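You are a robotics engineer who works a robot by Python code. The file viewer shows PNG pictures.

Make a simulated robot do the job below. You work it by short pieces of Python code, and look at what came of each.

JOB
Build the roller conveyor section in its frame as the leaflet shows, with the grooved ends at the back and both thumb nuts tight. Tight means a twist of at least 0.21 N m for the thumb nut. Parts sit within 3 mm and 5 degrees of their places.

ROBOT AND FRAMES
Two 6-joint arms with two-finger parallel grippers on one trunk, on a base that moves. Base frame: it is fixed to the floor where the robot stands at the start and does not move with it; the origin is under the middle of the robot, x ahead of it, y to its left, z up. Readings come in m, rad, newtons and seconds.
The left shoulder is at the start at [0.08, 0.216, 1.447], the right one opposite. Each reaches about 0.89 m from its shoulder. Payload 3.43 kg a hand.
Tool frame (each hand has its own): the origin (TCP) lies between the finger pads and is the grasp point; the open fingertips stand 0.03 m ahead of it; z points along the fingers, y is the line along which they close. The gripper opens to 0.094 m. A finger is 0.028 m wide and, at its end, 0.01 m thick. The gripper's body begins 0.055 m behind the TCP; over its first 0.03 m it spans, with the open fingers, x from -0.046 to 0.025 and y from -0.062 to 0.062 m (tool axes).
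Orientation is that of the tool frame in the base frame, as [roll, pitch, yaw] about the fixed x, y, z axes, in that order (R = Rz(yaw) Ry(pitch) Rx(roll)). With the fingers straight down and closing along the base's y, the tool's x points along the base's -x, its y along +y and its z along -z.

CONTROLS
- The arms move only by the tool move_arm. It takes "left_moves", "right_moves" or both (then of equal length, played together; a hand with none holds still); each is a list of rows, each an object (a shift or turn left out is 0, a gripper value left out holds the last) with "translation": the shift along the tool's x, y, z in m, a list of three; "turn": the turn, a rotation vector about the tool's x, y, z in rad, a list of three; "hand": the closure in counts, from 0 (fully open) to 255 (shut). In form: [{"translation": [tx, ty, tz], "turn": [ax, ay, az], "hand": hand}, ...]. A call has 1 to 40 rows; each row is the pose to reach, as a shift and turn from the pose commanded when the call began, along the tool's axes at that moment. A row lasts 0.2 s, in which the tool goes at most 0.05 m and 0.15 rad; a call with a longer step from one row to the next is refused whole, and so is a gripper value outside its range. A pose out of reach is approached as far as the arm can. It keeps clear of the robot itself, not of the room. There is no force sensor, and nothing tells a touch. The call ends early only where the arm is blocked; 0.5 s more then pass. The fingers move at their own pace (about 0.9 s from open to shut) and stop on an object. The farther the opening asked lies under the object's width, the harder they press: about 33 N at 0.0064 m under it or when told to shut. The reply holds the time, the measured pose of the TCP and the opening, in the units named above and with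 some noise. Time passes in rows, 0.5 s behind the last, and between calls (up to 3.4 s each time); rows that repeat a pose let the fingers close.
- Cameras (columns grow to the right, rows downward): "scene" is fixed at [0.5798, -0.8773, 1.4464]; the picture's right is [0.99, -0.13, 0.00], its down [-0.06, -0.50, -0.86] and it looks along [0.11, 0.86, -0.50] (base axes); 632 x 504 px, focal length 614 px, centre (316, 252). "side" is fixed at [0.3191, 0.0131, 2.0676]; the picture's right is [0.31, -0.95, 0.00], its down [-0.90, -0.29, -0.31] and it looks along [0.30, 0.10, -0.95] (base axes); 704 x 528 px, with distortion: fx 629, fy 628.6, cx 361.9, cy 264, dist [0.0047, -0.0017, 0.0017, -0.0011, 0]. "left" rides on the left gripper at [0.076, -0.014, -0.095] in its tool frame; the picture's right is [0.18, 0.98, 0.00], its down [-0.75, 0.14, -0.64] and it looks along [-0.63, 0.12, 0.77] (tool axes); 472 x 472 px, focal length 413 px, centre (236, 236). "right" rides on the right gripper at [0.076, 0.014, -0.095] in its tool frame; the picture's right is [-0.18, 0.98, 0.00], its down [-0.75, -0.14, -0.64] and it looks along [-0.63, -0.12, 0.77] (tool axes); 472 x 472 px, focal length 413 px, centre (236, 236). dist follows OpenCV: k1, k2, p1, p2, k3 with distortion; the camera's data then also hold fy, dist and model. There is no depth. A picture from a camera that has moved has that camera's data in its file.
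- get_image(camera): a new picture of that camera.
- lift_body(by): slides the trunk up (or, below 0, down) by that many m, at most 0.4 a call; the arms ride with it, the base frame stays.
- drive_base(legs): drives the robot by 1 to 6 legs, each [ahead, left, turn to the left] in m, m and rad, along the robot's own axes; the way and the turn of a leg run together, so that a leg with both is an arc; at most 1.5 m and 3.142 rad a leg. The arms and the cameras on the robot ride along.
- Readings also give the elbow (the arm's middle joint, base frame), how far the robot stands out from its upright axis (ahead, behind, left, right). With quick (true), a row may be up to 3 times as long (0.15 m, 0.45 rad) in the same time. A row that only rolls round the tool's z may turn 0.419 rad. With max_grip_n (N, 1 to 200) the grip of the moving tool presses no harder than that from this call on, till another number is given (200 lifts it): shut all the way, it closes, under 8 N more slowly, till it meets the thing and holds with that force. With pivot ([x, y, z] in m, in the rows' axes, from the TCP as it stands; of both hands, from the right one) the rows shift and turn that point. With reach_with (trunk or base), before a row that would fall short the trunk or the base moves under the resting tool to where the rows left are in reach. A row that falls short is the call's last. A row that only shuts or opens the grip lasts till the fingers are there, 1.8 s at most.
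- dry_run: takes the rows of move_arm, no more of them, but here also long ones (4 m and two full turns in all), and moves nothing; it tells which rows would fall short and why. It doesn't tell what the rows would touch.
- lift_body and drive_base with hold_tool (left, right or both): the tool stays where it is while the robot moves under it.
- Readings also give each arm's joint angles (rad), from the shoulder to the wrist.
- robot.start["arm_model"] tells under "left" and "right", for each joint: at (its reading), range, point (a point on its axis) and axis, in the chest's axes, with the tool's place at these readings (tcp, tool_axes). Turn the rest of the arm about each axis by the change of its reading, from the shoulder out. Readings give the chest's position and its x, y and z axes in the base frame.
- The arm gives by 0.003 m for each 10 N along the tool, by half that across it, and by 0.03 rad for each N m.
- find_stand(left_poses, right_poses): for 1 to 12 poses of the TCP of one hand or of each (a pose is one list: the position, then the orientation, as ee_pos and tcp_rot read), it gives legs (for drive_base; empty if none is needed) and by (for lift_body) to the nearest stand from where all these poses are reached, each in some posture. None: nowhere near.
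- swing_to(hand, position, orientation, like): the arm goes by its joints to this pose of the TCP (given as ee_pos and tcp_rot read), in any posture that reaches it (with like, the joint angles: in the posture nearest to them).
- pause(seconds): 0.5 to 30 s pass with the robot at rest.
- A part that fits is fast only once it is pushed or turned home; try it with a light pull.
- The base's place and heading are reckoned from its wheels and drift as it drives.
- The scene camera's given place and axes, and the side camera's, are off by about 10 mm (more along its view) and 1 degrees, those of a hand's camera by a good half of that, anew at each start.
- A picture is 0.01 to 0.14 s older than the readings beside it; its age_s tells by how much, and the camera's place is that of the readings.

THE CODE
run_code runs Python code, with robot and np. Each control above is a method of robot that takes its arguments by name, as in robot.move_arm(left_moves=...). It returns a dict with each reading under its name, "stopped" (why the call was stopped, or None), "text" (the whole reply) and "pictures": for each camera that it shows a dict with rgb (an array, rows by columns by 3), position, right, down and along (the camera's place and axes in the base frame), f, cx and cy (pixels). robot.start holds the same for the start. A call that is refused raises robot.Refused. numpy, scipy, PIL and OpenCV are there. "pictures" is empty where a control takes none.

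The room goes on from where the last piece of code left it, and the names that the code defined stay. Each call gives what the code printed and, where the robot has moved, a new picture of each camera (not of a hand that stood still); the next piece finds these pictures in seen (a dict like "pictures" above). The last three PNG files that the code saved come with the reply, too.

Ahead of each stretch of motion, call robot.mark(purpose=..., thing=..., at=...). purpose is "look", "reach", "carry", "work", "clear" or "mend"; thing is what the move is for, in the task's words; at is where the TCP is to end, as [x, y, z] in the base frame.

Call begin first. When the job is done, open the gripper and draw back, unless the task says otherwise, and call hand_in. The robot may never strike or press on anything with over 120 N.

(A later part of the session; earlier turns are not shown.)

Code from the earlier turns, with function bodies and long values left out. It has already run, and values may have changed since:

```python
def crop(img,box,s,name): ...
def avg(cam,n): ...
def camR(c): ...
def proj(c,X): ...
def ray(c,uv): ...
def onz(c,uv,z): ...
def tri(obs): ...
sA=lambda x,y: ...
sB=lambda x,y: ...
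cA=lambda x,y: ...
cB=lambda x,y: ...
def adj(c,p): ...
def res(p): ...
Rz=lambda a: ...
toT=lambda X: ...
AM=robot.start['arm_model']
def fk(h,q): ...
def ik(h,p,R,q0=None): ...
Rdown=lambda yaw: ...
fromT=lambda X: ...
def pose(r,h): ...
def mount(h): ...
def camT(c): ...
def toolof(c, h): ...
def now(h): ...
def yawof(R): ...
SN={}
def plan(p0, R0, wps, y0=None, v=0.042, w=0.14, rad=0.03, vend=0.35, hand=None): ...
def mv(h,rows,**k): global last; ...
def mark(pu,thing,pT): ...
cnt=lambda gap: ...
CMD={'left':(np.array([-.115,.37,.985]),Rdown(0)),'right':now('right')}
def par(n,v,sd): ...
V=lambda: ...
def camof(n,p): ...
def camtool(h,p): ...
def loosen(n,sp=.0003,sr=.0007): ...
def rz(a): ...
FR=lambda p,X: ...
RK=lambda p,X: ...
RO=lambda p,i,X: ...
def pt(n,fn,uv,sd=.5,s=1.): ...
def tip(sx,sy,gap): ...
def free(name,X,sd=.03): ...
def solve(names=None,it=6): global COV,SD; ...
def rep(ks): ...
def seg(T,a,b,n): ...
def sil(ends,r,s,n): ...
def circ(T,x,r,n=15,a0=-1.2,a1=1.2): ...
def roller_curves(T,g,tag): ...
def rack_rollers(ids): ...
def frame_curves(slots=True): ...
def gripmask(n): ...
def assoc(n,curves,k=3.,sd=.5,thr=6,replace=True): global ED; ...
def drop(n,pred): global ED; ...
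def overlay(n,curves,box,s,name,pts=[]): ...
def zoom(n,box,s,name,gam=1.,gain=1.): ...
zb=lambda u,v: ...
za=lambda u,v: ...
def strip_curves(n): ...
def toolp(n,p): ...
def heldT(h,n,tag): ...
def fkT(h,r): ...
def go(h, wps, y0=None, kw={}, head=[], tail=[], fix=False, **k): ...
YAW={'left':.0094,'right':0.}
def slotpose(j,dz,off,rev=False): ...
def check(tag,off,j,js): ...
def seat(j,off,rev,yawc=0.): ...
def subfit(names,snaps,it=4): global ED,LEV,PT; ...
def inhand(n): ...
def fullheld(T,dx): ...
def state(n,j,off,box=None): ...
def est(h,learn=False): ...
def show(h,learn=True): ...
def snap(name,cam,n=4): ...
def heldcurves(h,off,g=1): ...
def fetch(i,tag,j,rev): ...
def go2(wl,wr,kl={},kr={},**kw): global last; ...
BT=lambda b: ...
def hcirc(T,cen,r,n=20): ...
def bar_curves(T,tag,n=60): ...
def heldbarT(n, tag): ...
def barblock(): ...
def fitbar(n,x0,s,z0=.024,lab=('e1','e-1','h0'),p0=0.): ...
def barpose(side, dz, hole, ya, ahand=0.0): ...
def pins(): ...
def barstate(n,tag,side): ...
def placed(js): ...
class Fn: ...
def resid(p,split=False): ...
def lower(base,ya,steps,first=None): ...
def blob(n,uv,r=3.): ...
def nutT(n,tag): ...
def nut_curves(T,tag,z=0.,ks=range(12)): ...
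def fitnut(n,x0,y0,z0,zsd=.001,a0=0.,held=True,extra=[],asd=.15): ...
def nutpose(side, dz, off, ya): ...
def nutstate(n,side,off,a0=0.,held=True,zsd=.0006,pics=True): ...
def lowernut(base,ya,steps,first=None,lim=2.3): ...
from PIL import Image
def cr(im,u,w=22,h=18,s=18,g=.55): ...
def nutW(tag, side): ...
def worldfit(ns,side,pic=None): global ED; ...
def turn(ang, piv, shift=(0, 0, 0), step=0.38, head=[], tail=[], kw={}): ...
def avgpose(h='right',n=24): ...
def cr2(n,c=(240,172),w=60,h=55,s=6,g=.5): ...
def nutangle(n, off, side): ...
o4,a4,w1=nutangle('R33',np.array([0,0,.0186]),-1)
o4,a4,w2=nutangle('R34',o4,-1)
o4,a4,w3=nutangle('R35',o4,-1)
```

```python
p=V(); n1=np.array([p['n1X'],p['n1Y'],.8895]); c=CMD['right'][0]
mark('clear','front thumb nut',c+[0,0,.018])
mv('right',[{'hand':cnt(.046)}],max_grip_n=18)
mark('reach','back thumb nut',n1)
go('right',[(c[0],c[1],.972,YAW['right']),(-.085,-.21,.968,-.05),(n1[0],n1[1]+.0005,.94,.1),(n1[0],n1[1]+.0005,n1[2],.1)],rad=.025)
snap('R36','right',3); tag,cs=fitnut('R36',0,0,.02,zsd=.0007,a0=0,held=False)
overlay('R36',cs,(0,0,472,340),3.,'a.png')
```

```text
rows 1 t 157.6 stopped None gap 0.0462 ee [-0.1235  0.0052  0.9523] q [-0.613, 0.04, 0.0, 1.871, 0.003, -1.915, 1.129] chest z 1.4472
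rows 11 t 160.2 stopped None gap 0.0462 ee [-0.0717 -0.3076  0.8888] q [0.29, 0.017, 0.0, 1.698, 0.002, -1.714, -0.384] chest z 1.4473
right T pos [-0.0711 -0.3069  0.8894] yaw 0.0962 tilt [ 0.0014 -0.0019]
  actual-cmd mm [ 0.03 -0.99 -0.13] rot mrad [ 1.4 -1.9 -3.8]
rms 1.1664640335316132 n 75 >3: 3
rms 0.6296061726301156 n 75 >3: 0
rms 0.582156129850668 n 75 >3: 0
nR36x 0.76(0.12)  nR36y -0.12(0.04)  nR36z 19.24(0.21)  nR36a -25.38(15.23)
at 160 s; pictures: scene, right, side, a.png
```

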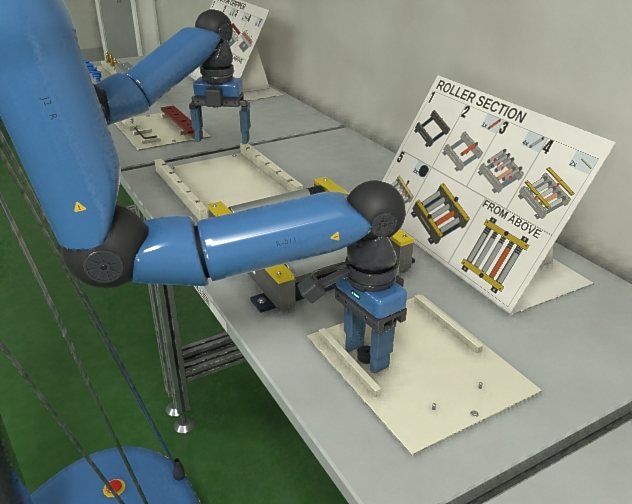

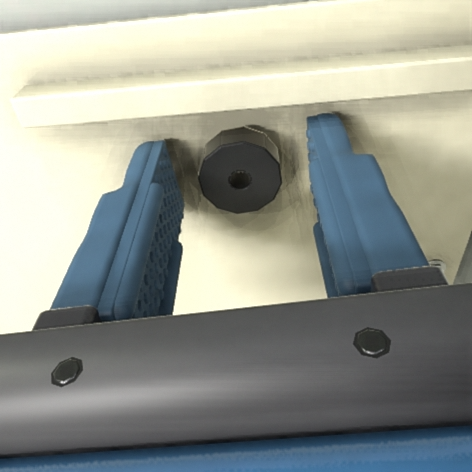

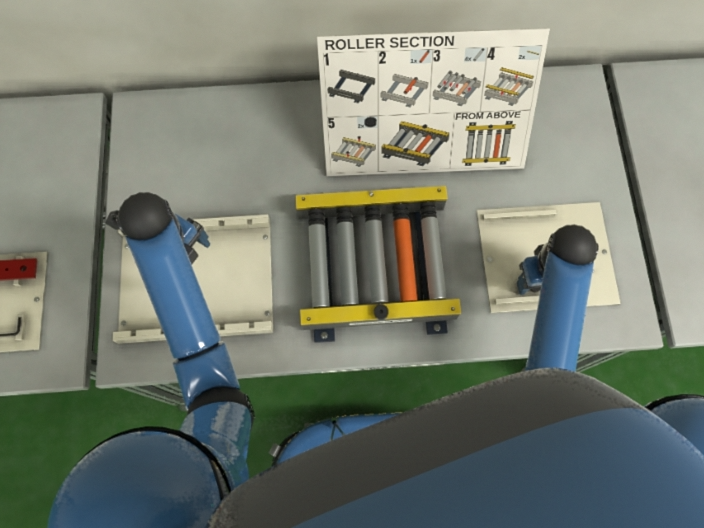

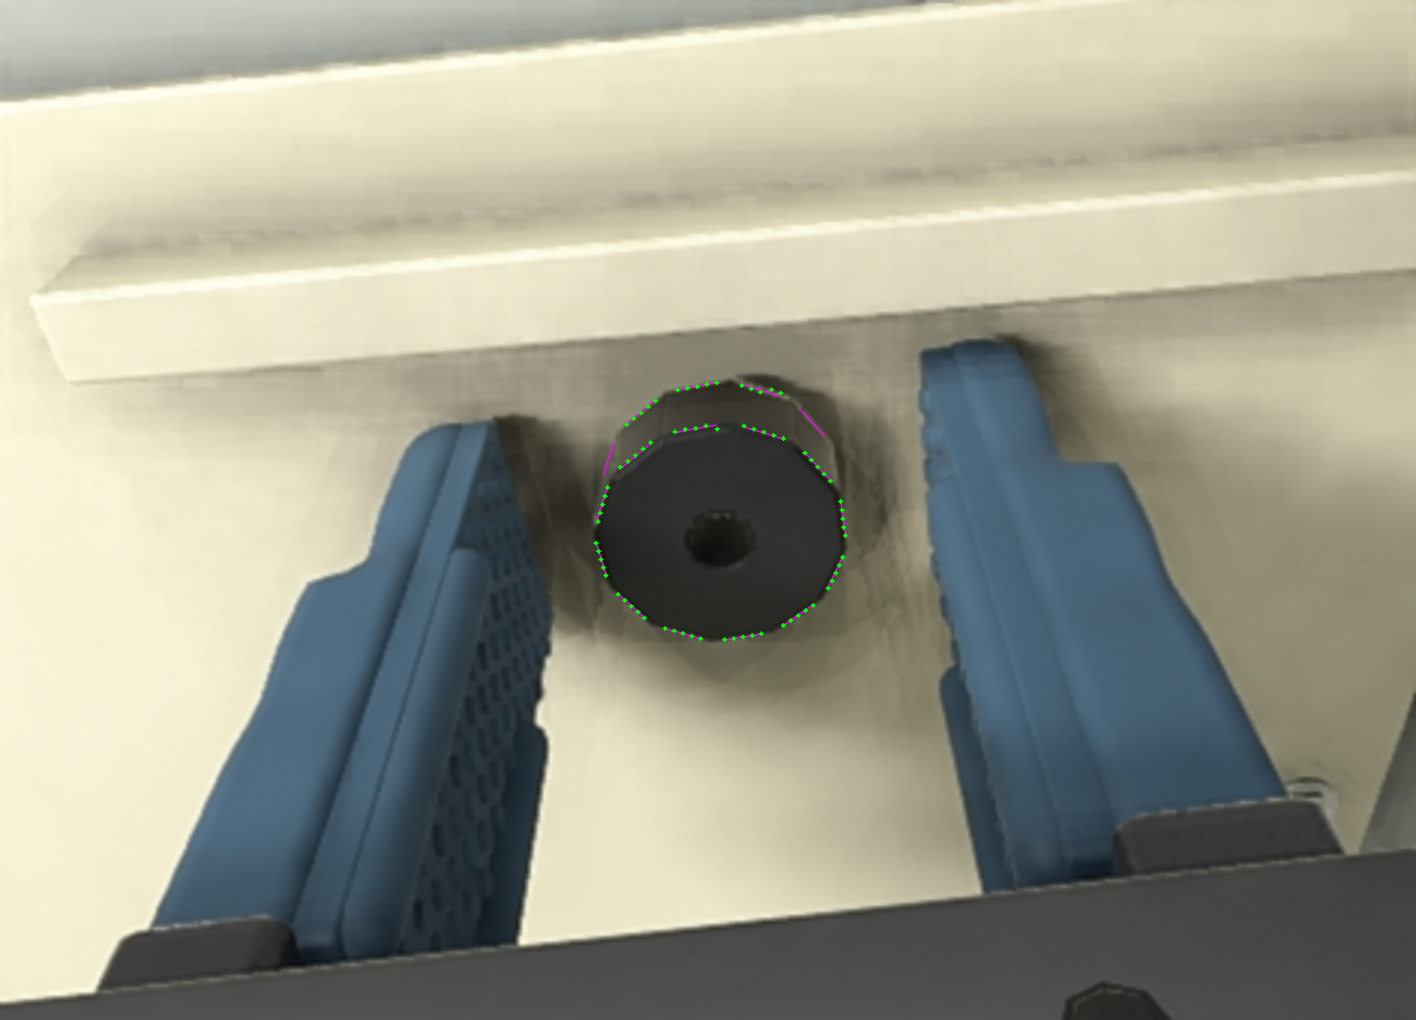

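```python
mv('right',[{'hand':255}],max_grip_n=18); show('right')
ob,ab,_=nutangle('R37',np.array([.0008,0,.0192]),1)
p=V(); print({k:round(p[k],3) for k in p if k.startswith('leaf')})
TL,TR,BR=[np.array([p['leaf'+a+k] for k in 'XYZ']) for a in ('TL','TR','BR')]
nrm=np.cross(TL-TR,BR-TR); nrm/=np.linalg.norm(nrm); nrm*=-np.sign(nrm[0])
for yy in (3.15,2.6,3.6):
    cam=np.array([.1186,.0083,.952])+Rdown(yy)@[.076,.014,-.095]; print(yy,'camera to leaflet plane',round(float((cam-BR)@nrm),3))
print('finger',float((np.array([.1186+.035,.0083,.92])-BR)@nrm),'body',float((np.array([.1186+.078,.0083,1.005])-BR)@nrm))
NH=.017
hv=nutpose(1,.0245,ob,3.15); print(hv)
c=CMD['right'][0]
wps=[(c[0],c[1],.945,.35),(c[0]+.03,c[1]+.06,.975,1.0),(hv[0]-.005,hv[1]-.02,.978,2.95),tuple(hv)]
rows=plan(c,CMD['right'][1],wps,y0=YAW['right'],rad=.03); print(len(rows))
print(robot.dry_run(right_moves=rows)['text'])
Image.fromarray(np.hstack([cr2('R36'),cr2('R37')])).save('b.png')
```

```text
rows 1 t 161.8 stopped None gap 0.0262 ee [-0.072  -0.3071  0.8885] q [0.288, 0.017, 0.0, 1.698, 0.0, -1.712, -0.382] chest z 1.4473
right T pos [-0.0709 -0.3066  0.8894] yaw 0.0961 tilt [-0.0008 -0.0026]
  R37 fit 0.64 off [ 0.9 -0.  19. ] in hand -0.021 world mod 30deg 0.407
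{'leafTLX': 0.344, 'leafTLY': 0.095, 'leafTLZ': 1.114, 'leafTRX': 0.34, 'leafTRY': -0.325, 'leafTRZ': 1.114, 'leafBRX': 0.19, 'leafBRY': -0.325, 'leafBRZ': 0.854}
3.15 camera to leaflet plane 0.095
2.6 camera to leaflet plane 0.111
3.6 camera to leaflet plane 0.097
finger 0.06777469765283654 body 0.07285528303284056
[0.1178 0.0082 0.969  3.15  ]
24
every row is in reach
at 162 s; pictures: scene, right, side, b.png
```

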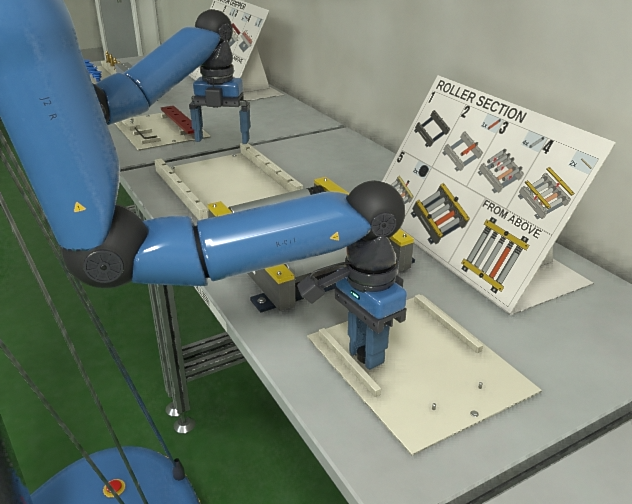

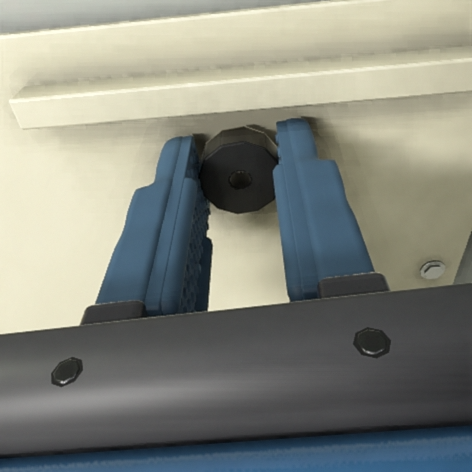

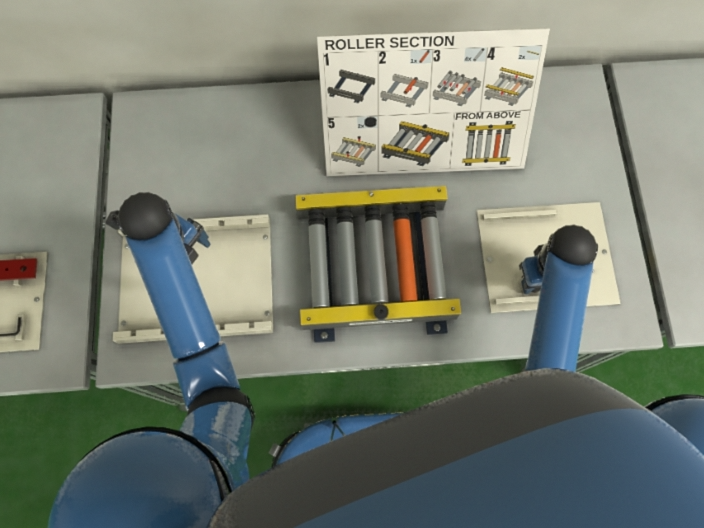

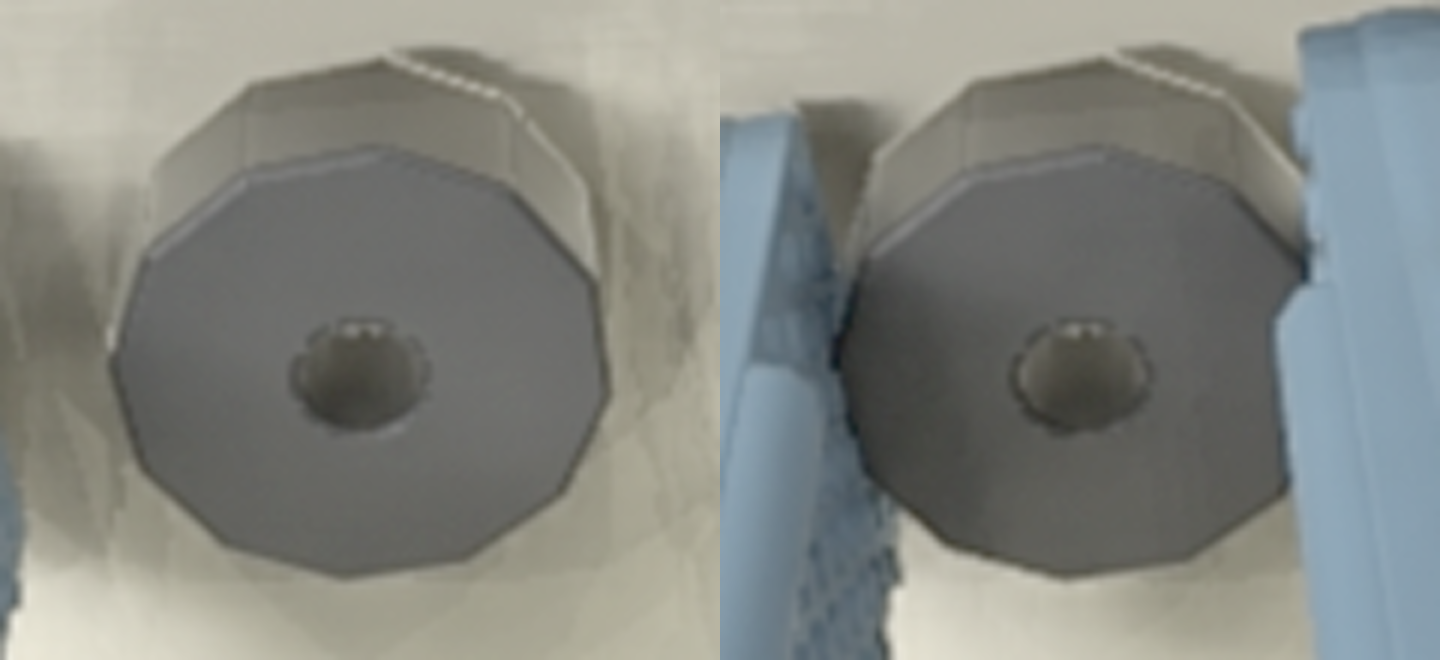

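```python
hv2=hv+[0,.0007,0,0]; wps[-1]=tuple(hv2)
mark('carry','back thumb nut',hv2[:3]-[0,0,.014])
go('right',wps,rad=.03)
ob,ab,X=nutstate('R38',1,ob,ab)
```

```text
rows 24 t 167.1 stopped None gap 0.0262 ee [0.115  0.0068 0.9693] q [-0.374, 0.672, 0.0, 0.977, 0.005, -1.646, -2.775] chest z 1.4472
right T pos [0.1153 0.0075 0.9696] yaw -3.1326 tilt [ 0.0054 -0.0013]
  actual-cmd mm [-2.41 -1.41  0.58] rot mrad [ 5.4 -1.3  0.5]
rms 0.6870695643611502 n 44 >3: 0
rms 0.631199966586428 n 46 >3: 0
rms 0.6361734022865296 n 46 >3: 0
nR38x 0.74(0.15)  nR38y -0.04(0.08)  nR38z 19.07(0.28)  nR38a -19.22(19.56)
boss underside vs stud foot mm [-2.5 -0.5 25. ]
at 167 s; pictures: scene, right, side, a.png, b.png
```

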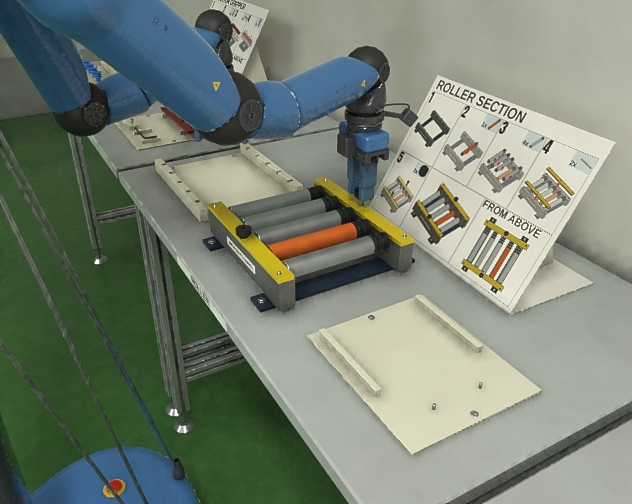

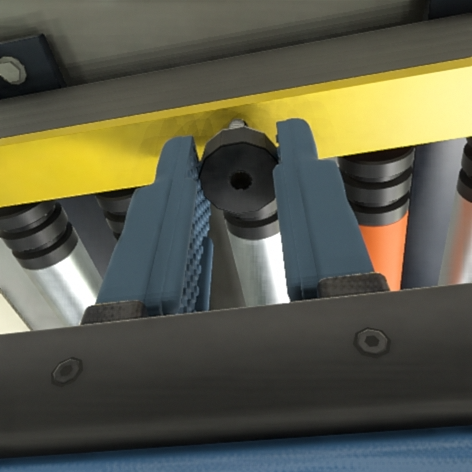

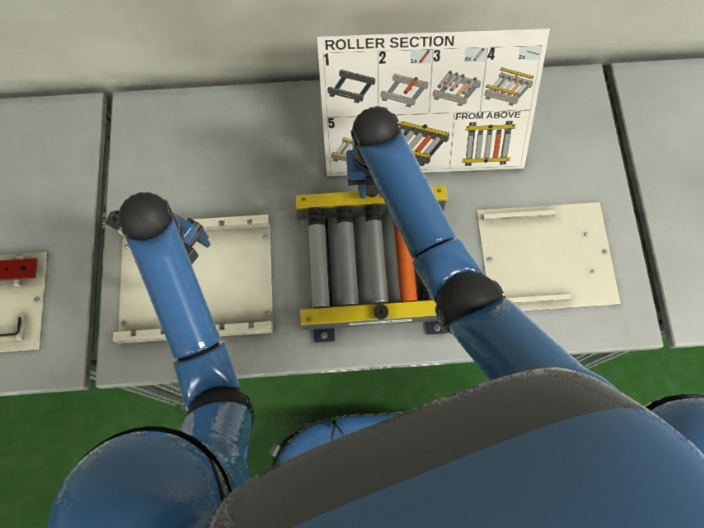

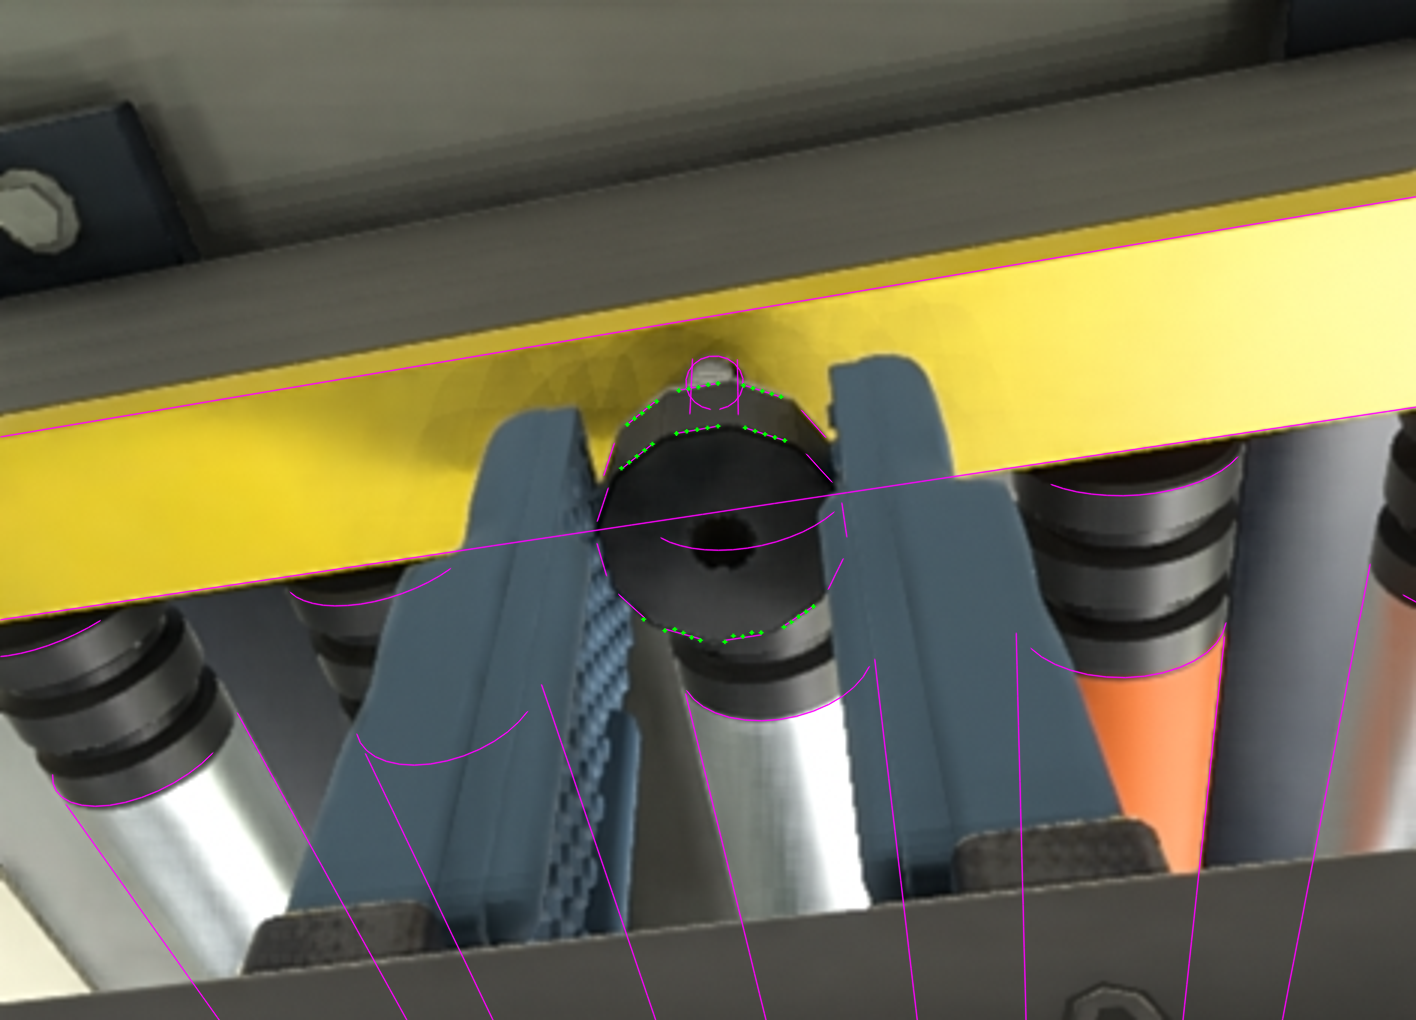

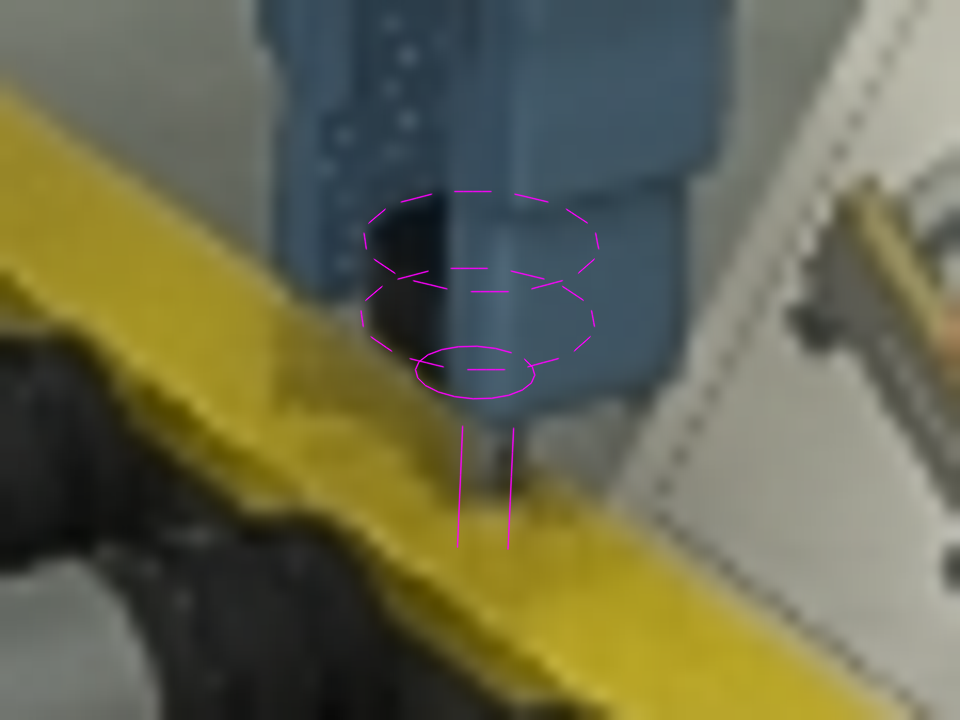

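```python
base=CMD['right'][0]-[0,0,.0245]+[.0024,.0006,0]; ya=3.15
mark('carry','back thumb nut',base+[0,0,.011])
go('right',[np.r_[base+[0,0,.0203],ya]],v=.004,rad=.001,vend=.5)
ob,ab,X=nutstate('R39',1,ob,ab)
```

```text
rows 3 t 168.0 stopped None gap 0.0262 ee [0.1188 0.0097 0.9648] q [-0.377, 0.698, 0.0, 0.918, -0.002, -1.62, -2.772] chest z 1.4472
right T pos [0.1197 0.0099 0.9653] yaw -3.1335 tilt [-0.0028  0.0031]
  actual-cmd mm [-0.5   0.38  0.52] rot mrad [-2.8  3.1 -0.3]
rms 1.3102462391908793 n 46 >3: 4
rms 1.1541782441804072 n 46 >3: 2
rms 0.909096912358652 n 46 >3: 2
nR39x 0.96(0.15)  nR39y 0.00(0.08)  nR39z 18.59(0.28)  nR39a -18.36(19.38)
boss underside vs stud foot mm [ 1.8  1.5 21.2]
at 168 s; pictures: scene, right, side, a.png, b.png
```

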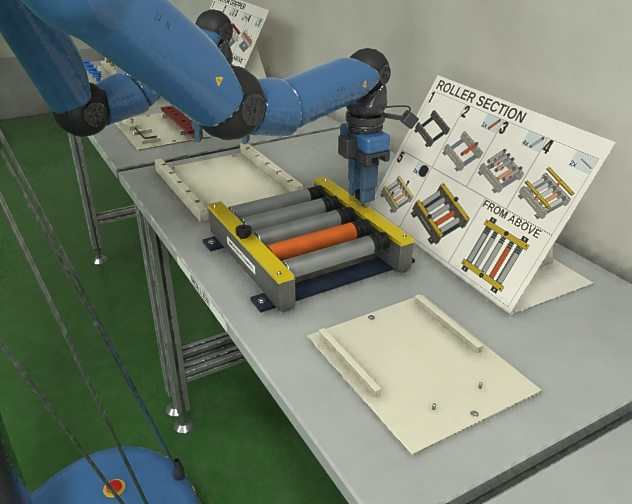

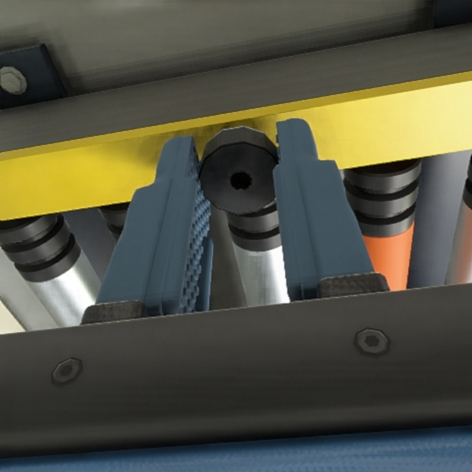

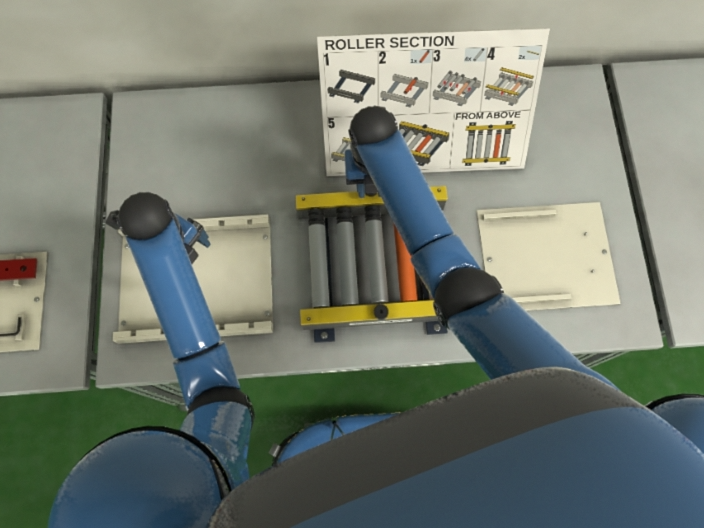

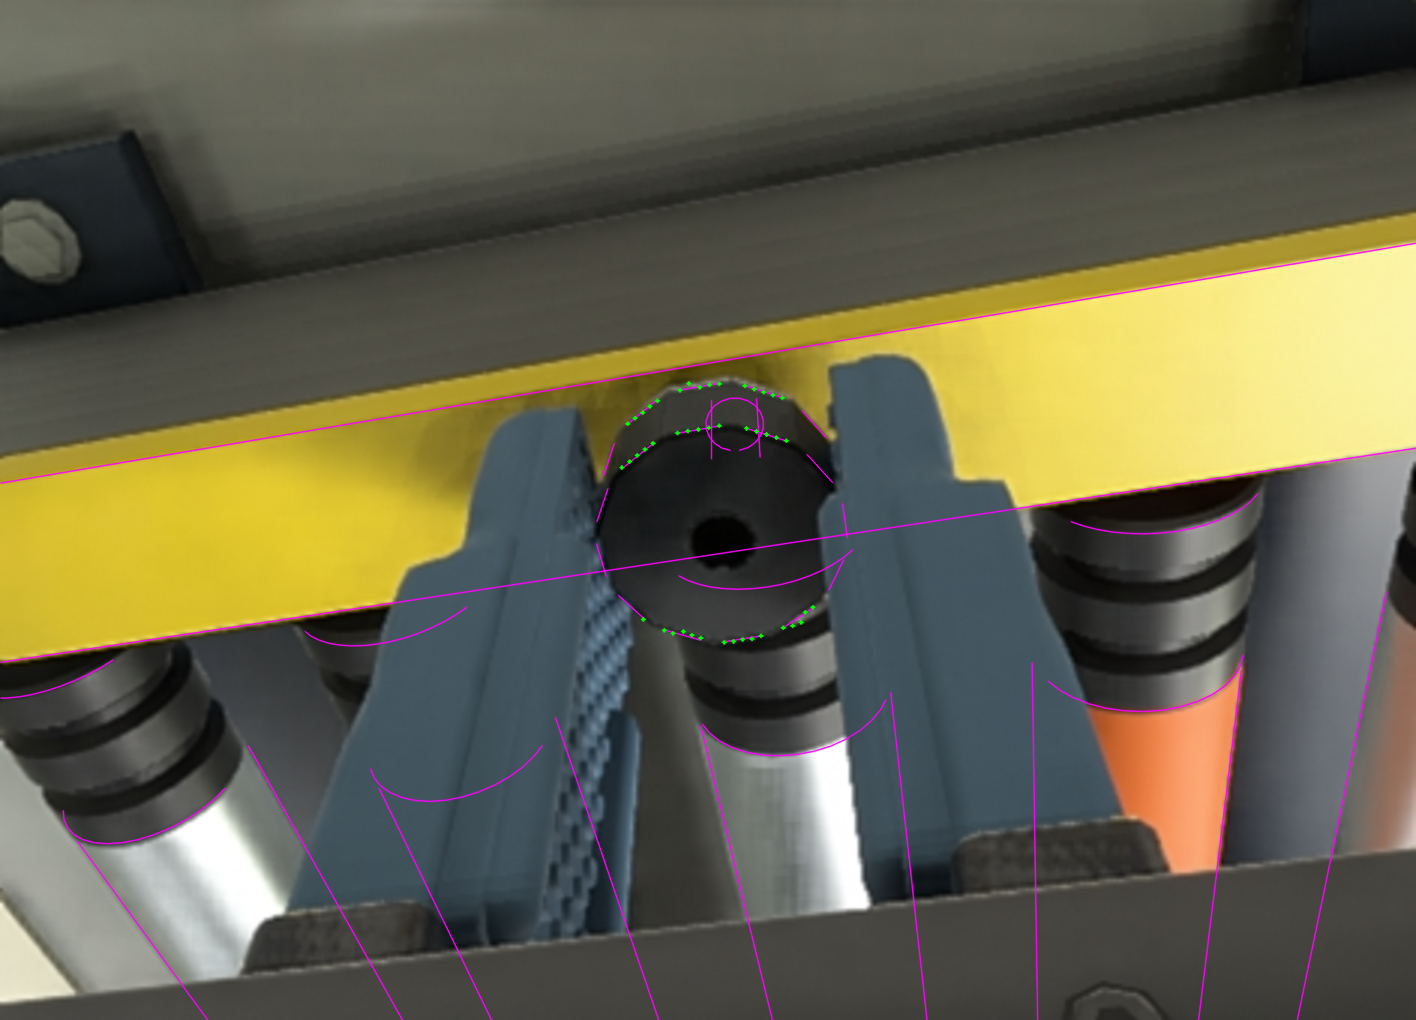

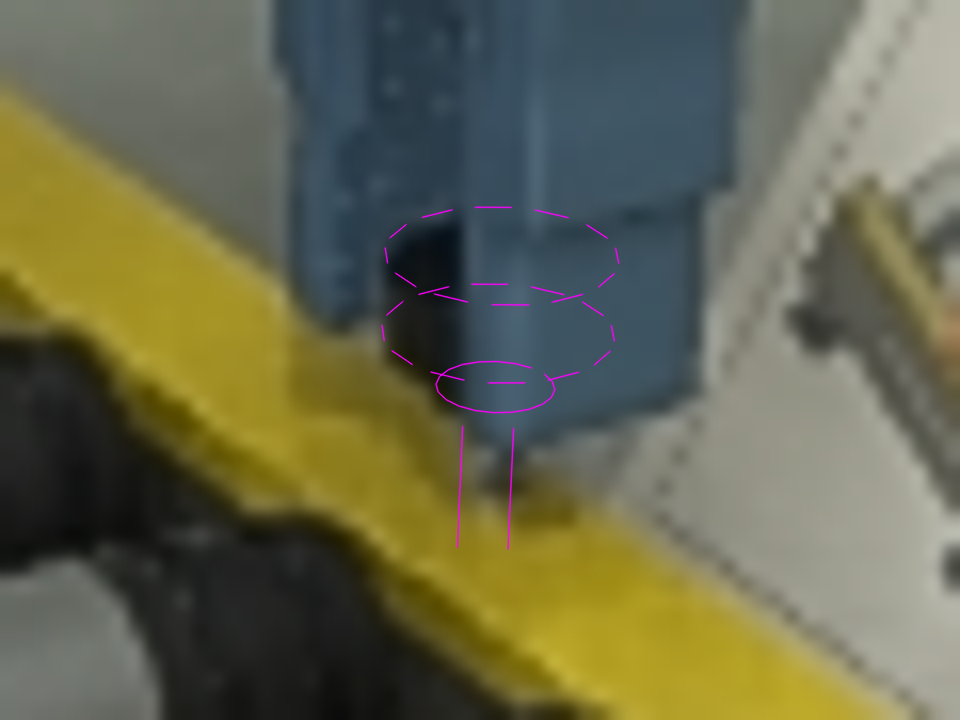

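```python
base=base+[-.0014,-.0009,0]
go('right',[np.r_[base+[0,0,.018],ya]],v=.004,rad=.001,vend=.5)
ob,ab,X=nutstate('R40',1,np.array([.0008,0,.019]),ab,zsd=.0002)
```

```text
rows 2 t 168.8 stopped None gap 0.0262 ee [0.1178 0.0092 0.9636] q [-0.375, 0.691, 0.0, 0.925, 0.0, -1.62, -2.773] chest z 1.4472
right T pos [0.1182 0.0086 0.9635] yaw -3.1344 tilt [-0.0017  0.0034]
  actual-cmd mm [-0.59 -0.04  1.01] rot mrad [-1.7  3.4 -1.2]
rms 1.2282860945005591 n 46 >3: 1
rms 1.1541999765229793 n 46 >3: 1
rms 0.9888185785874252 n 46 >3: 1
nR40x 0.81(0.10)  nR40y 0.02(0.08)  nR40z 18.85(0.17)  nR40a -5.73(19.67)
boss underside vs stud foot mm [ 0.1  0.2 19.2]
at 169 s; pictures: scene, side, a.png, b.png
```

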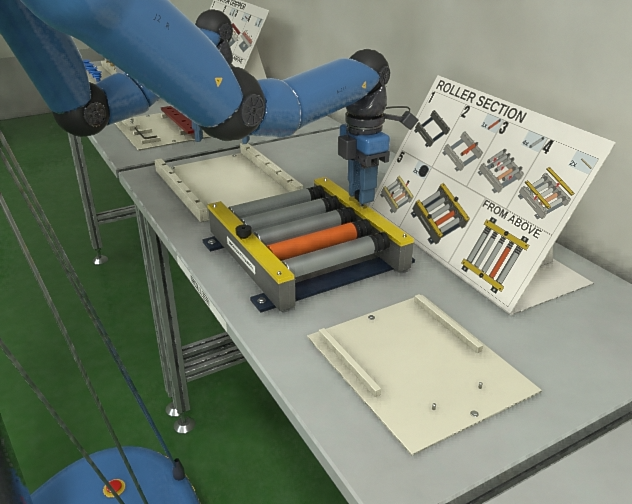

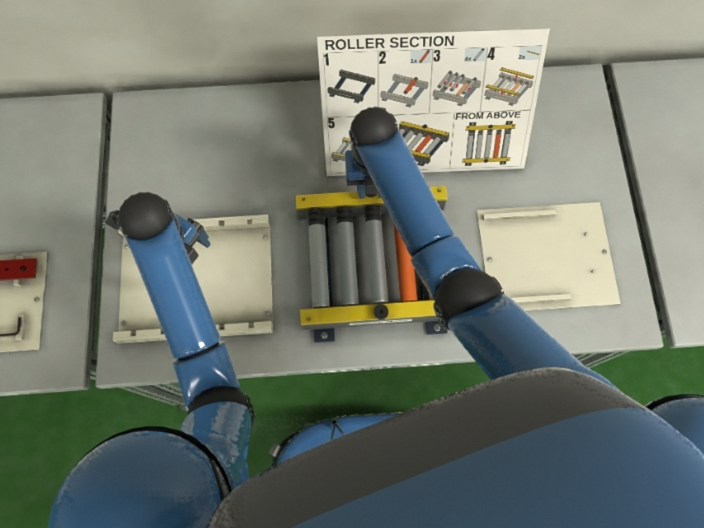

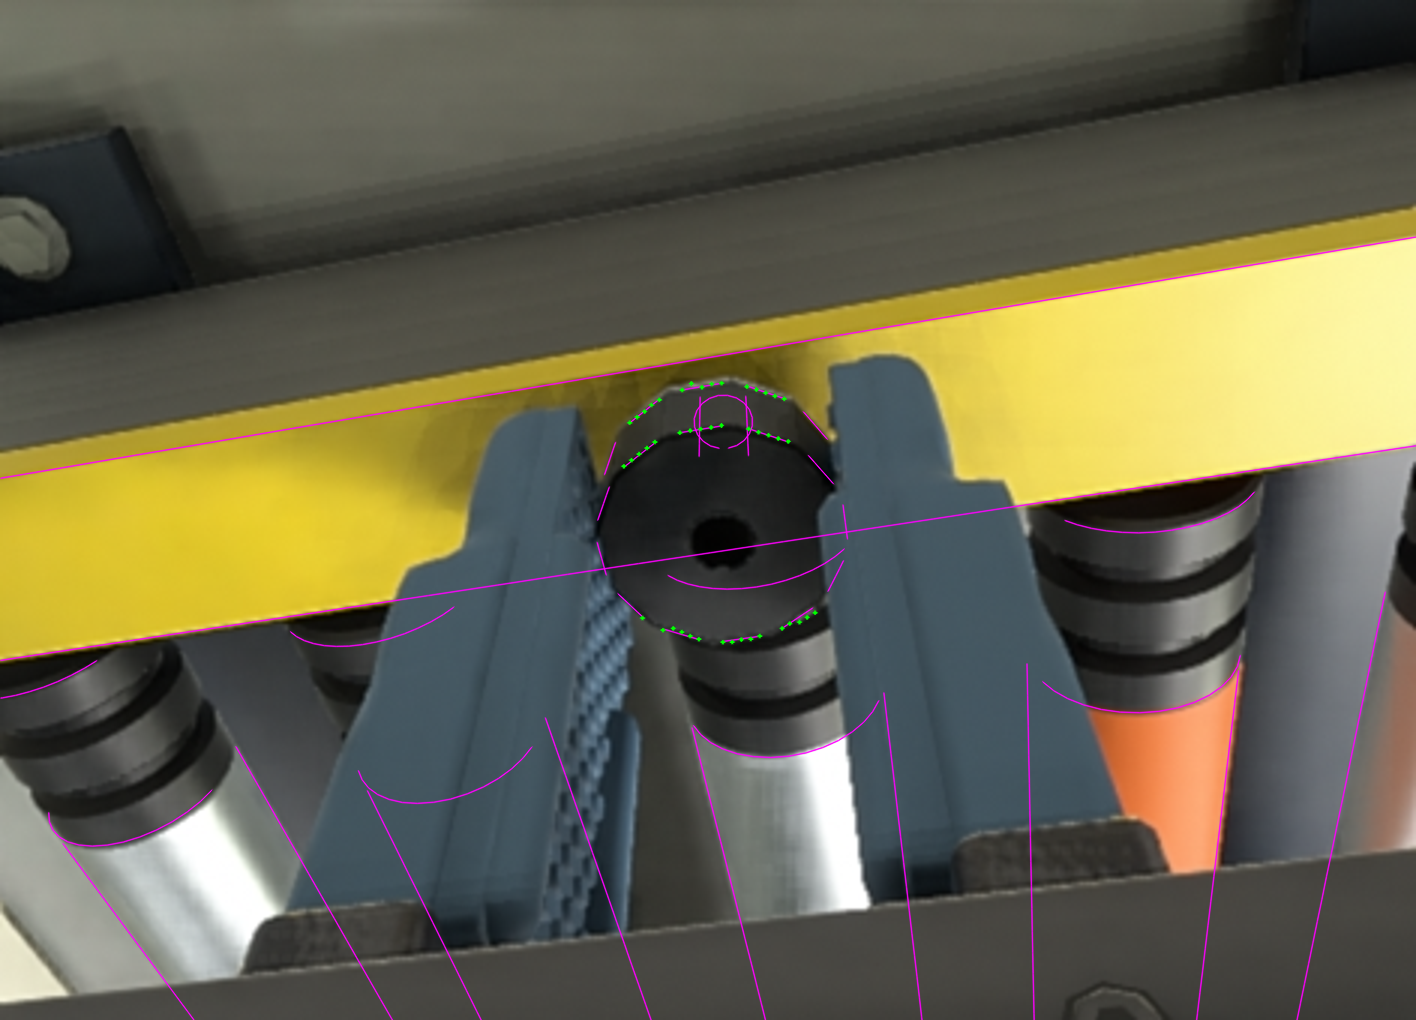

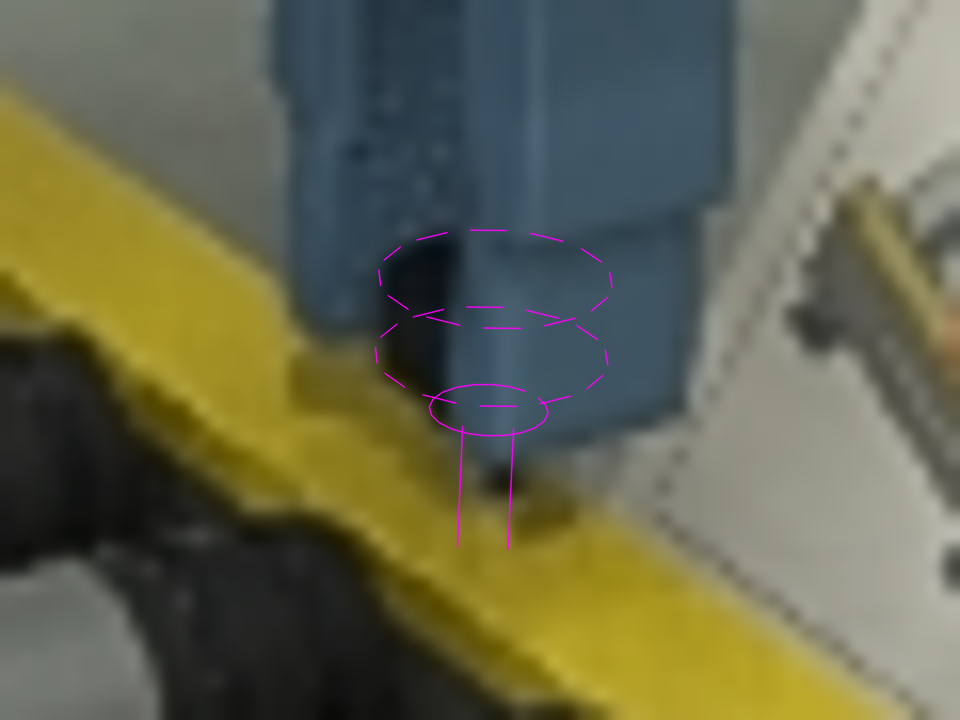

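```python
lowernut(base,ya,[.0135,.010],lim=2.6)
ob,ab,X=nutstate('R41',1,np.array([.0008,0,.019]),ab,zsd=.0003)
worldfit(['R41'],1)
```

```text
rows 3 t 169.8 stopped None gap 0.0264 ee [0.1181 0.0083 0.9591] q [-0.375, 0.691, 0.0, 0.909, 0.0, -1.604, -2.773] chest z 1.4472
right T pos [0.1182 0.0082 0.9585] yaw -3.1343 tilt [-0.0014  0.0032]
  actual-cmd mm [-0.59 -0.34  0.54] rot mrad [-1.4  3.2 -1.1]
rows 2 t 170.5 stopped None gap 0.0263 ee [0.1185 0.0082 0.9575] q [-0.374, 0.693, 0.0, 0.901, 0.002, -1.593, -2.775] chest z 1.4468
right T pos [0.1192 0.0086 0.9568] yaw -3.1327 tilt [ 0.0022 -0.0001]
  actual-cmd mm [ 0.46 -0.01  2.34] rot mrad [ 2.2 -0.1  0.5]
rms 2.937812327270754 n 46 >3: 5
rms 1.1796871744728823 n 45 >3: 1
rms 0.9828337479705588 n 45 >3: 0
nR41x 1.39(0.12)  nR41y 0.07(0.08)  nR41z 19.04(0.22)  nR41a 17.03(20.88)
boss underside vs stud foot mm [ 2.1  0.3 12.3]
rms 4.491476833434978 n 23 >3: 4
rms 0.5773027121593199 n 109 >3: 0
rms 0.7115366912232449 n 109 >3: 0
wR41h 28.76(0.43)  sx1 0.81(0.24)  sy1 0.18(0.36)
angle mod 30deg [0.02]
at 171 s; pictures: scene, right, side, a.png, b.png
```

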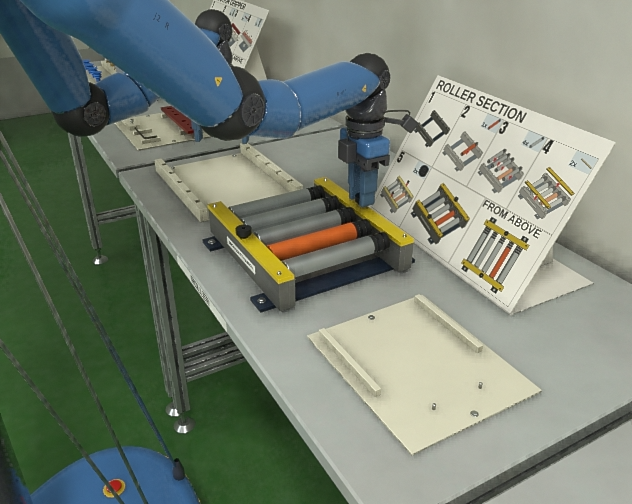

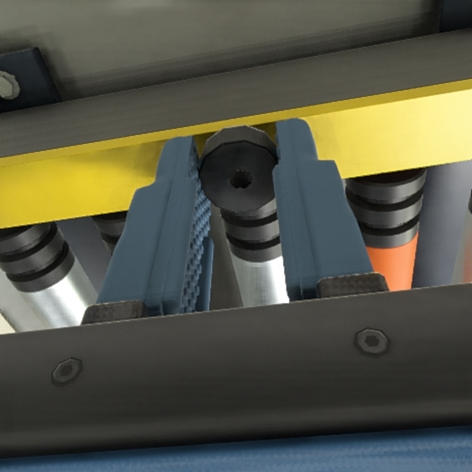

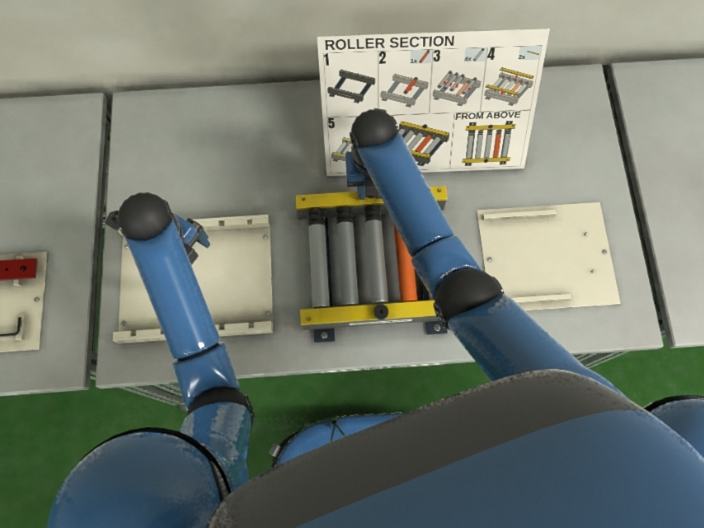

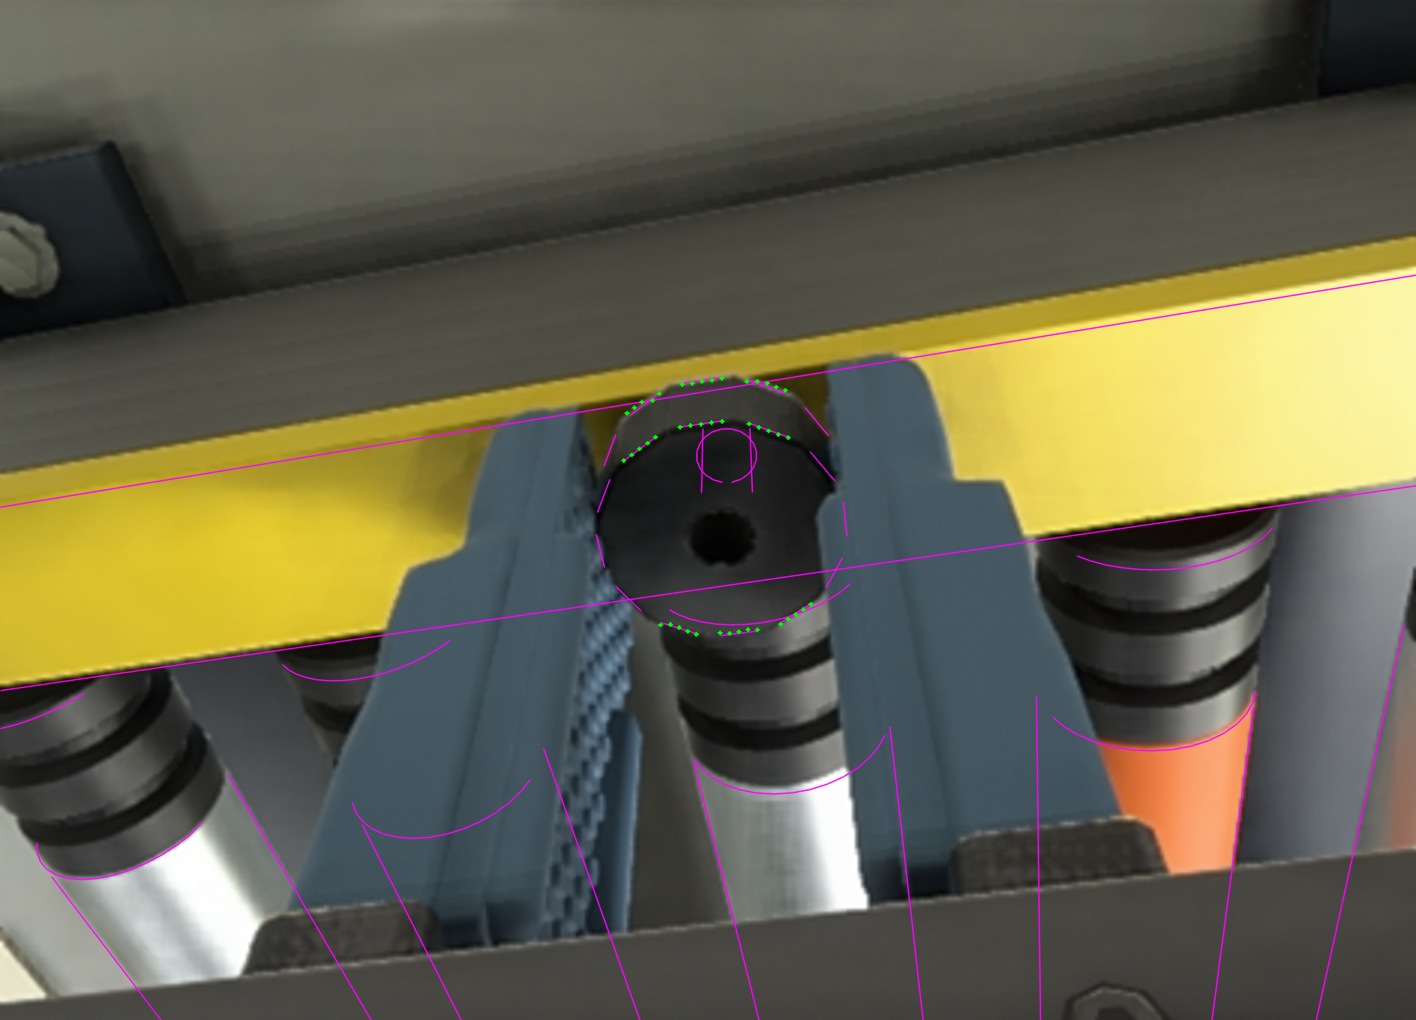

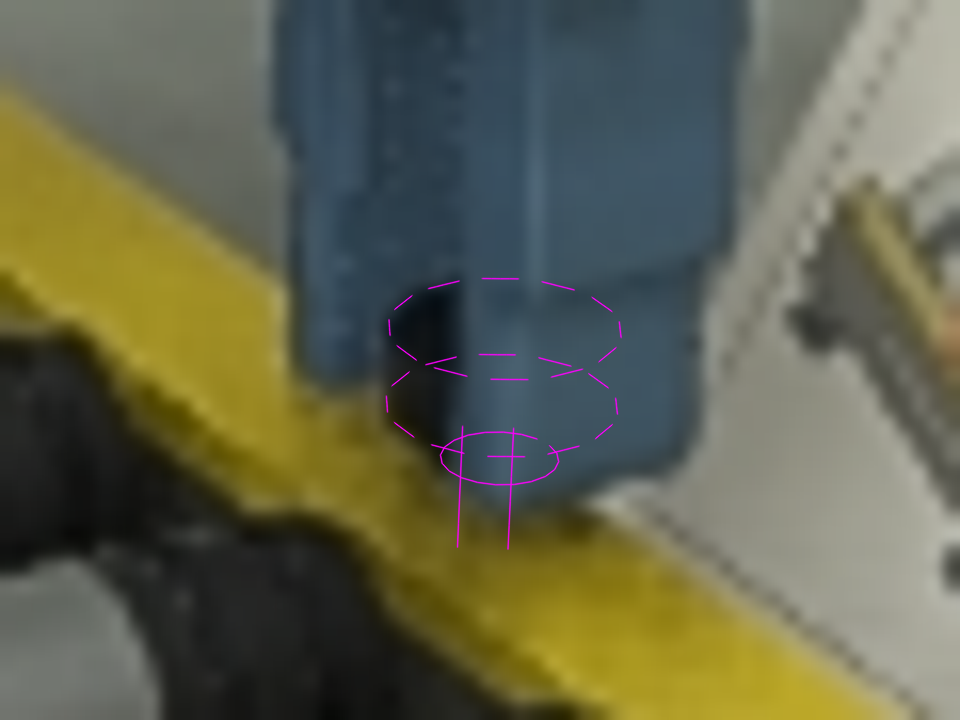

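```python
mark('work','back thumb nut',CMD['right'][0])
e=turn(5.6,[.001,0],step=.38)
ob,ab,w=nutangle('R42',np.array([.001,0,.019]),1)
worldfit(['R41','R42'],1,'a.png')
```

```text
rows 16 t 174.1 stopped None gap 0.0258 ee [0.1176 0.0075 0.9567] q [-0.374, 0.686, 0.0, 0.913, -0.002, -1.593, 2.826] chest z 1.447
right T pos [0.1188 0.0076 0.9568] yaw -2.4509 tilt [ 0.0005 -0.0064]
  actual-cmd mm [-0.19 -0.38  2.34] rot mrad [ 0.5 -6.4 -0.9]  joint yaw lag -0.4
  R42 fit 1.35 off [ 0.9 -0.  19.1] in hand 0.015 world mod 30deg 0.372
rms 2.4693989135263883 n 90 >3: 9
rms 1.01904345788654 n 221 >3: 2
rms 0.9370918344337228 n 215 >3: 1
wR41h 28.71(0.33)  wR42h 28.53(0.36)  sx1 0.77(0.17)  sy1 0.06(0.29)
angle mod 30deg [0.02, 0.399]
at 174 s; pictures: scene, right, side, a.png
```

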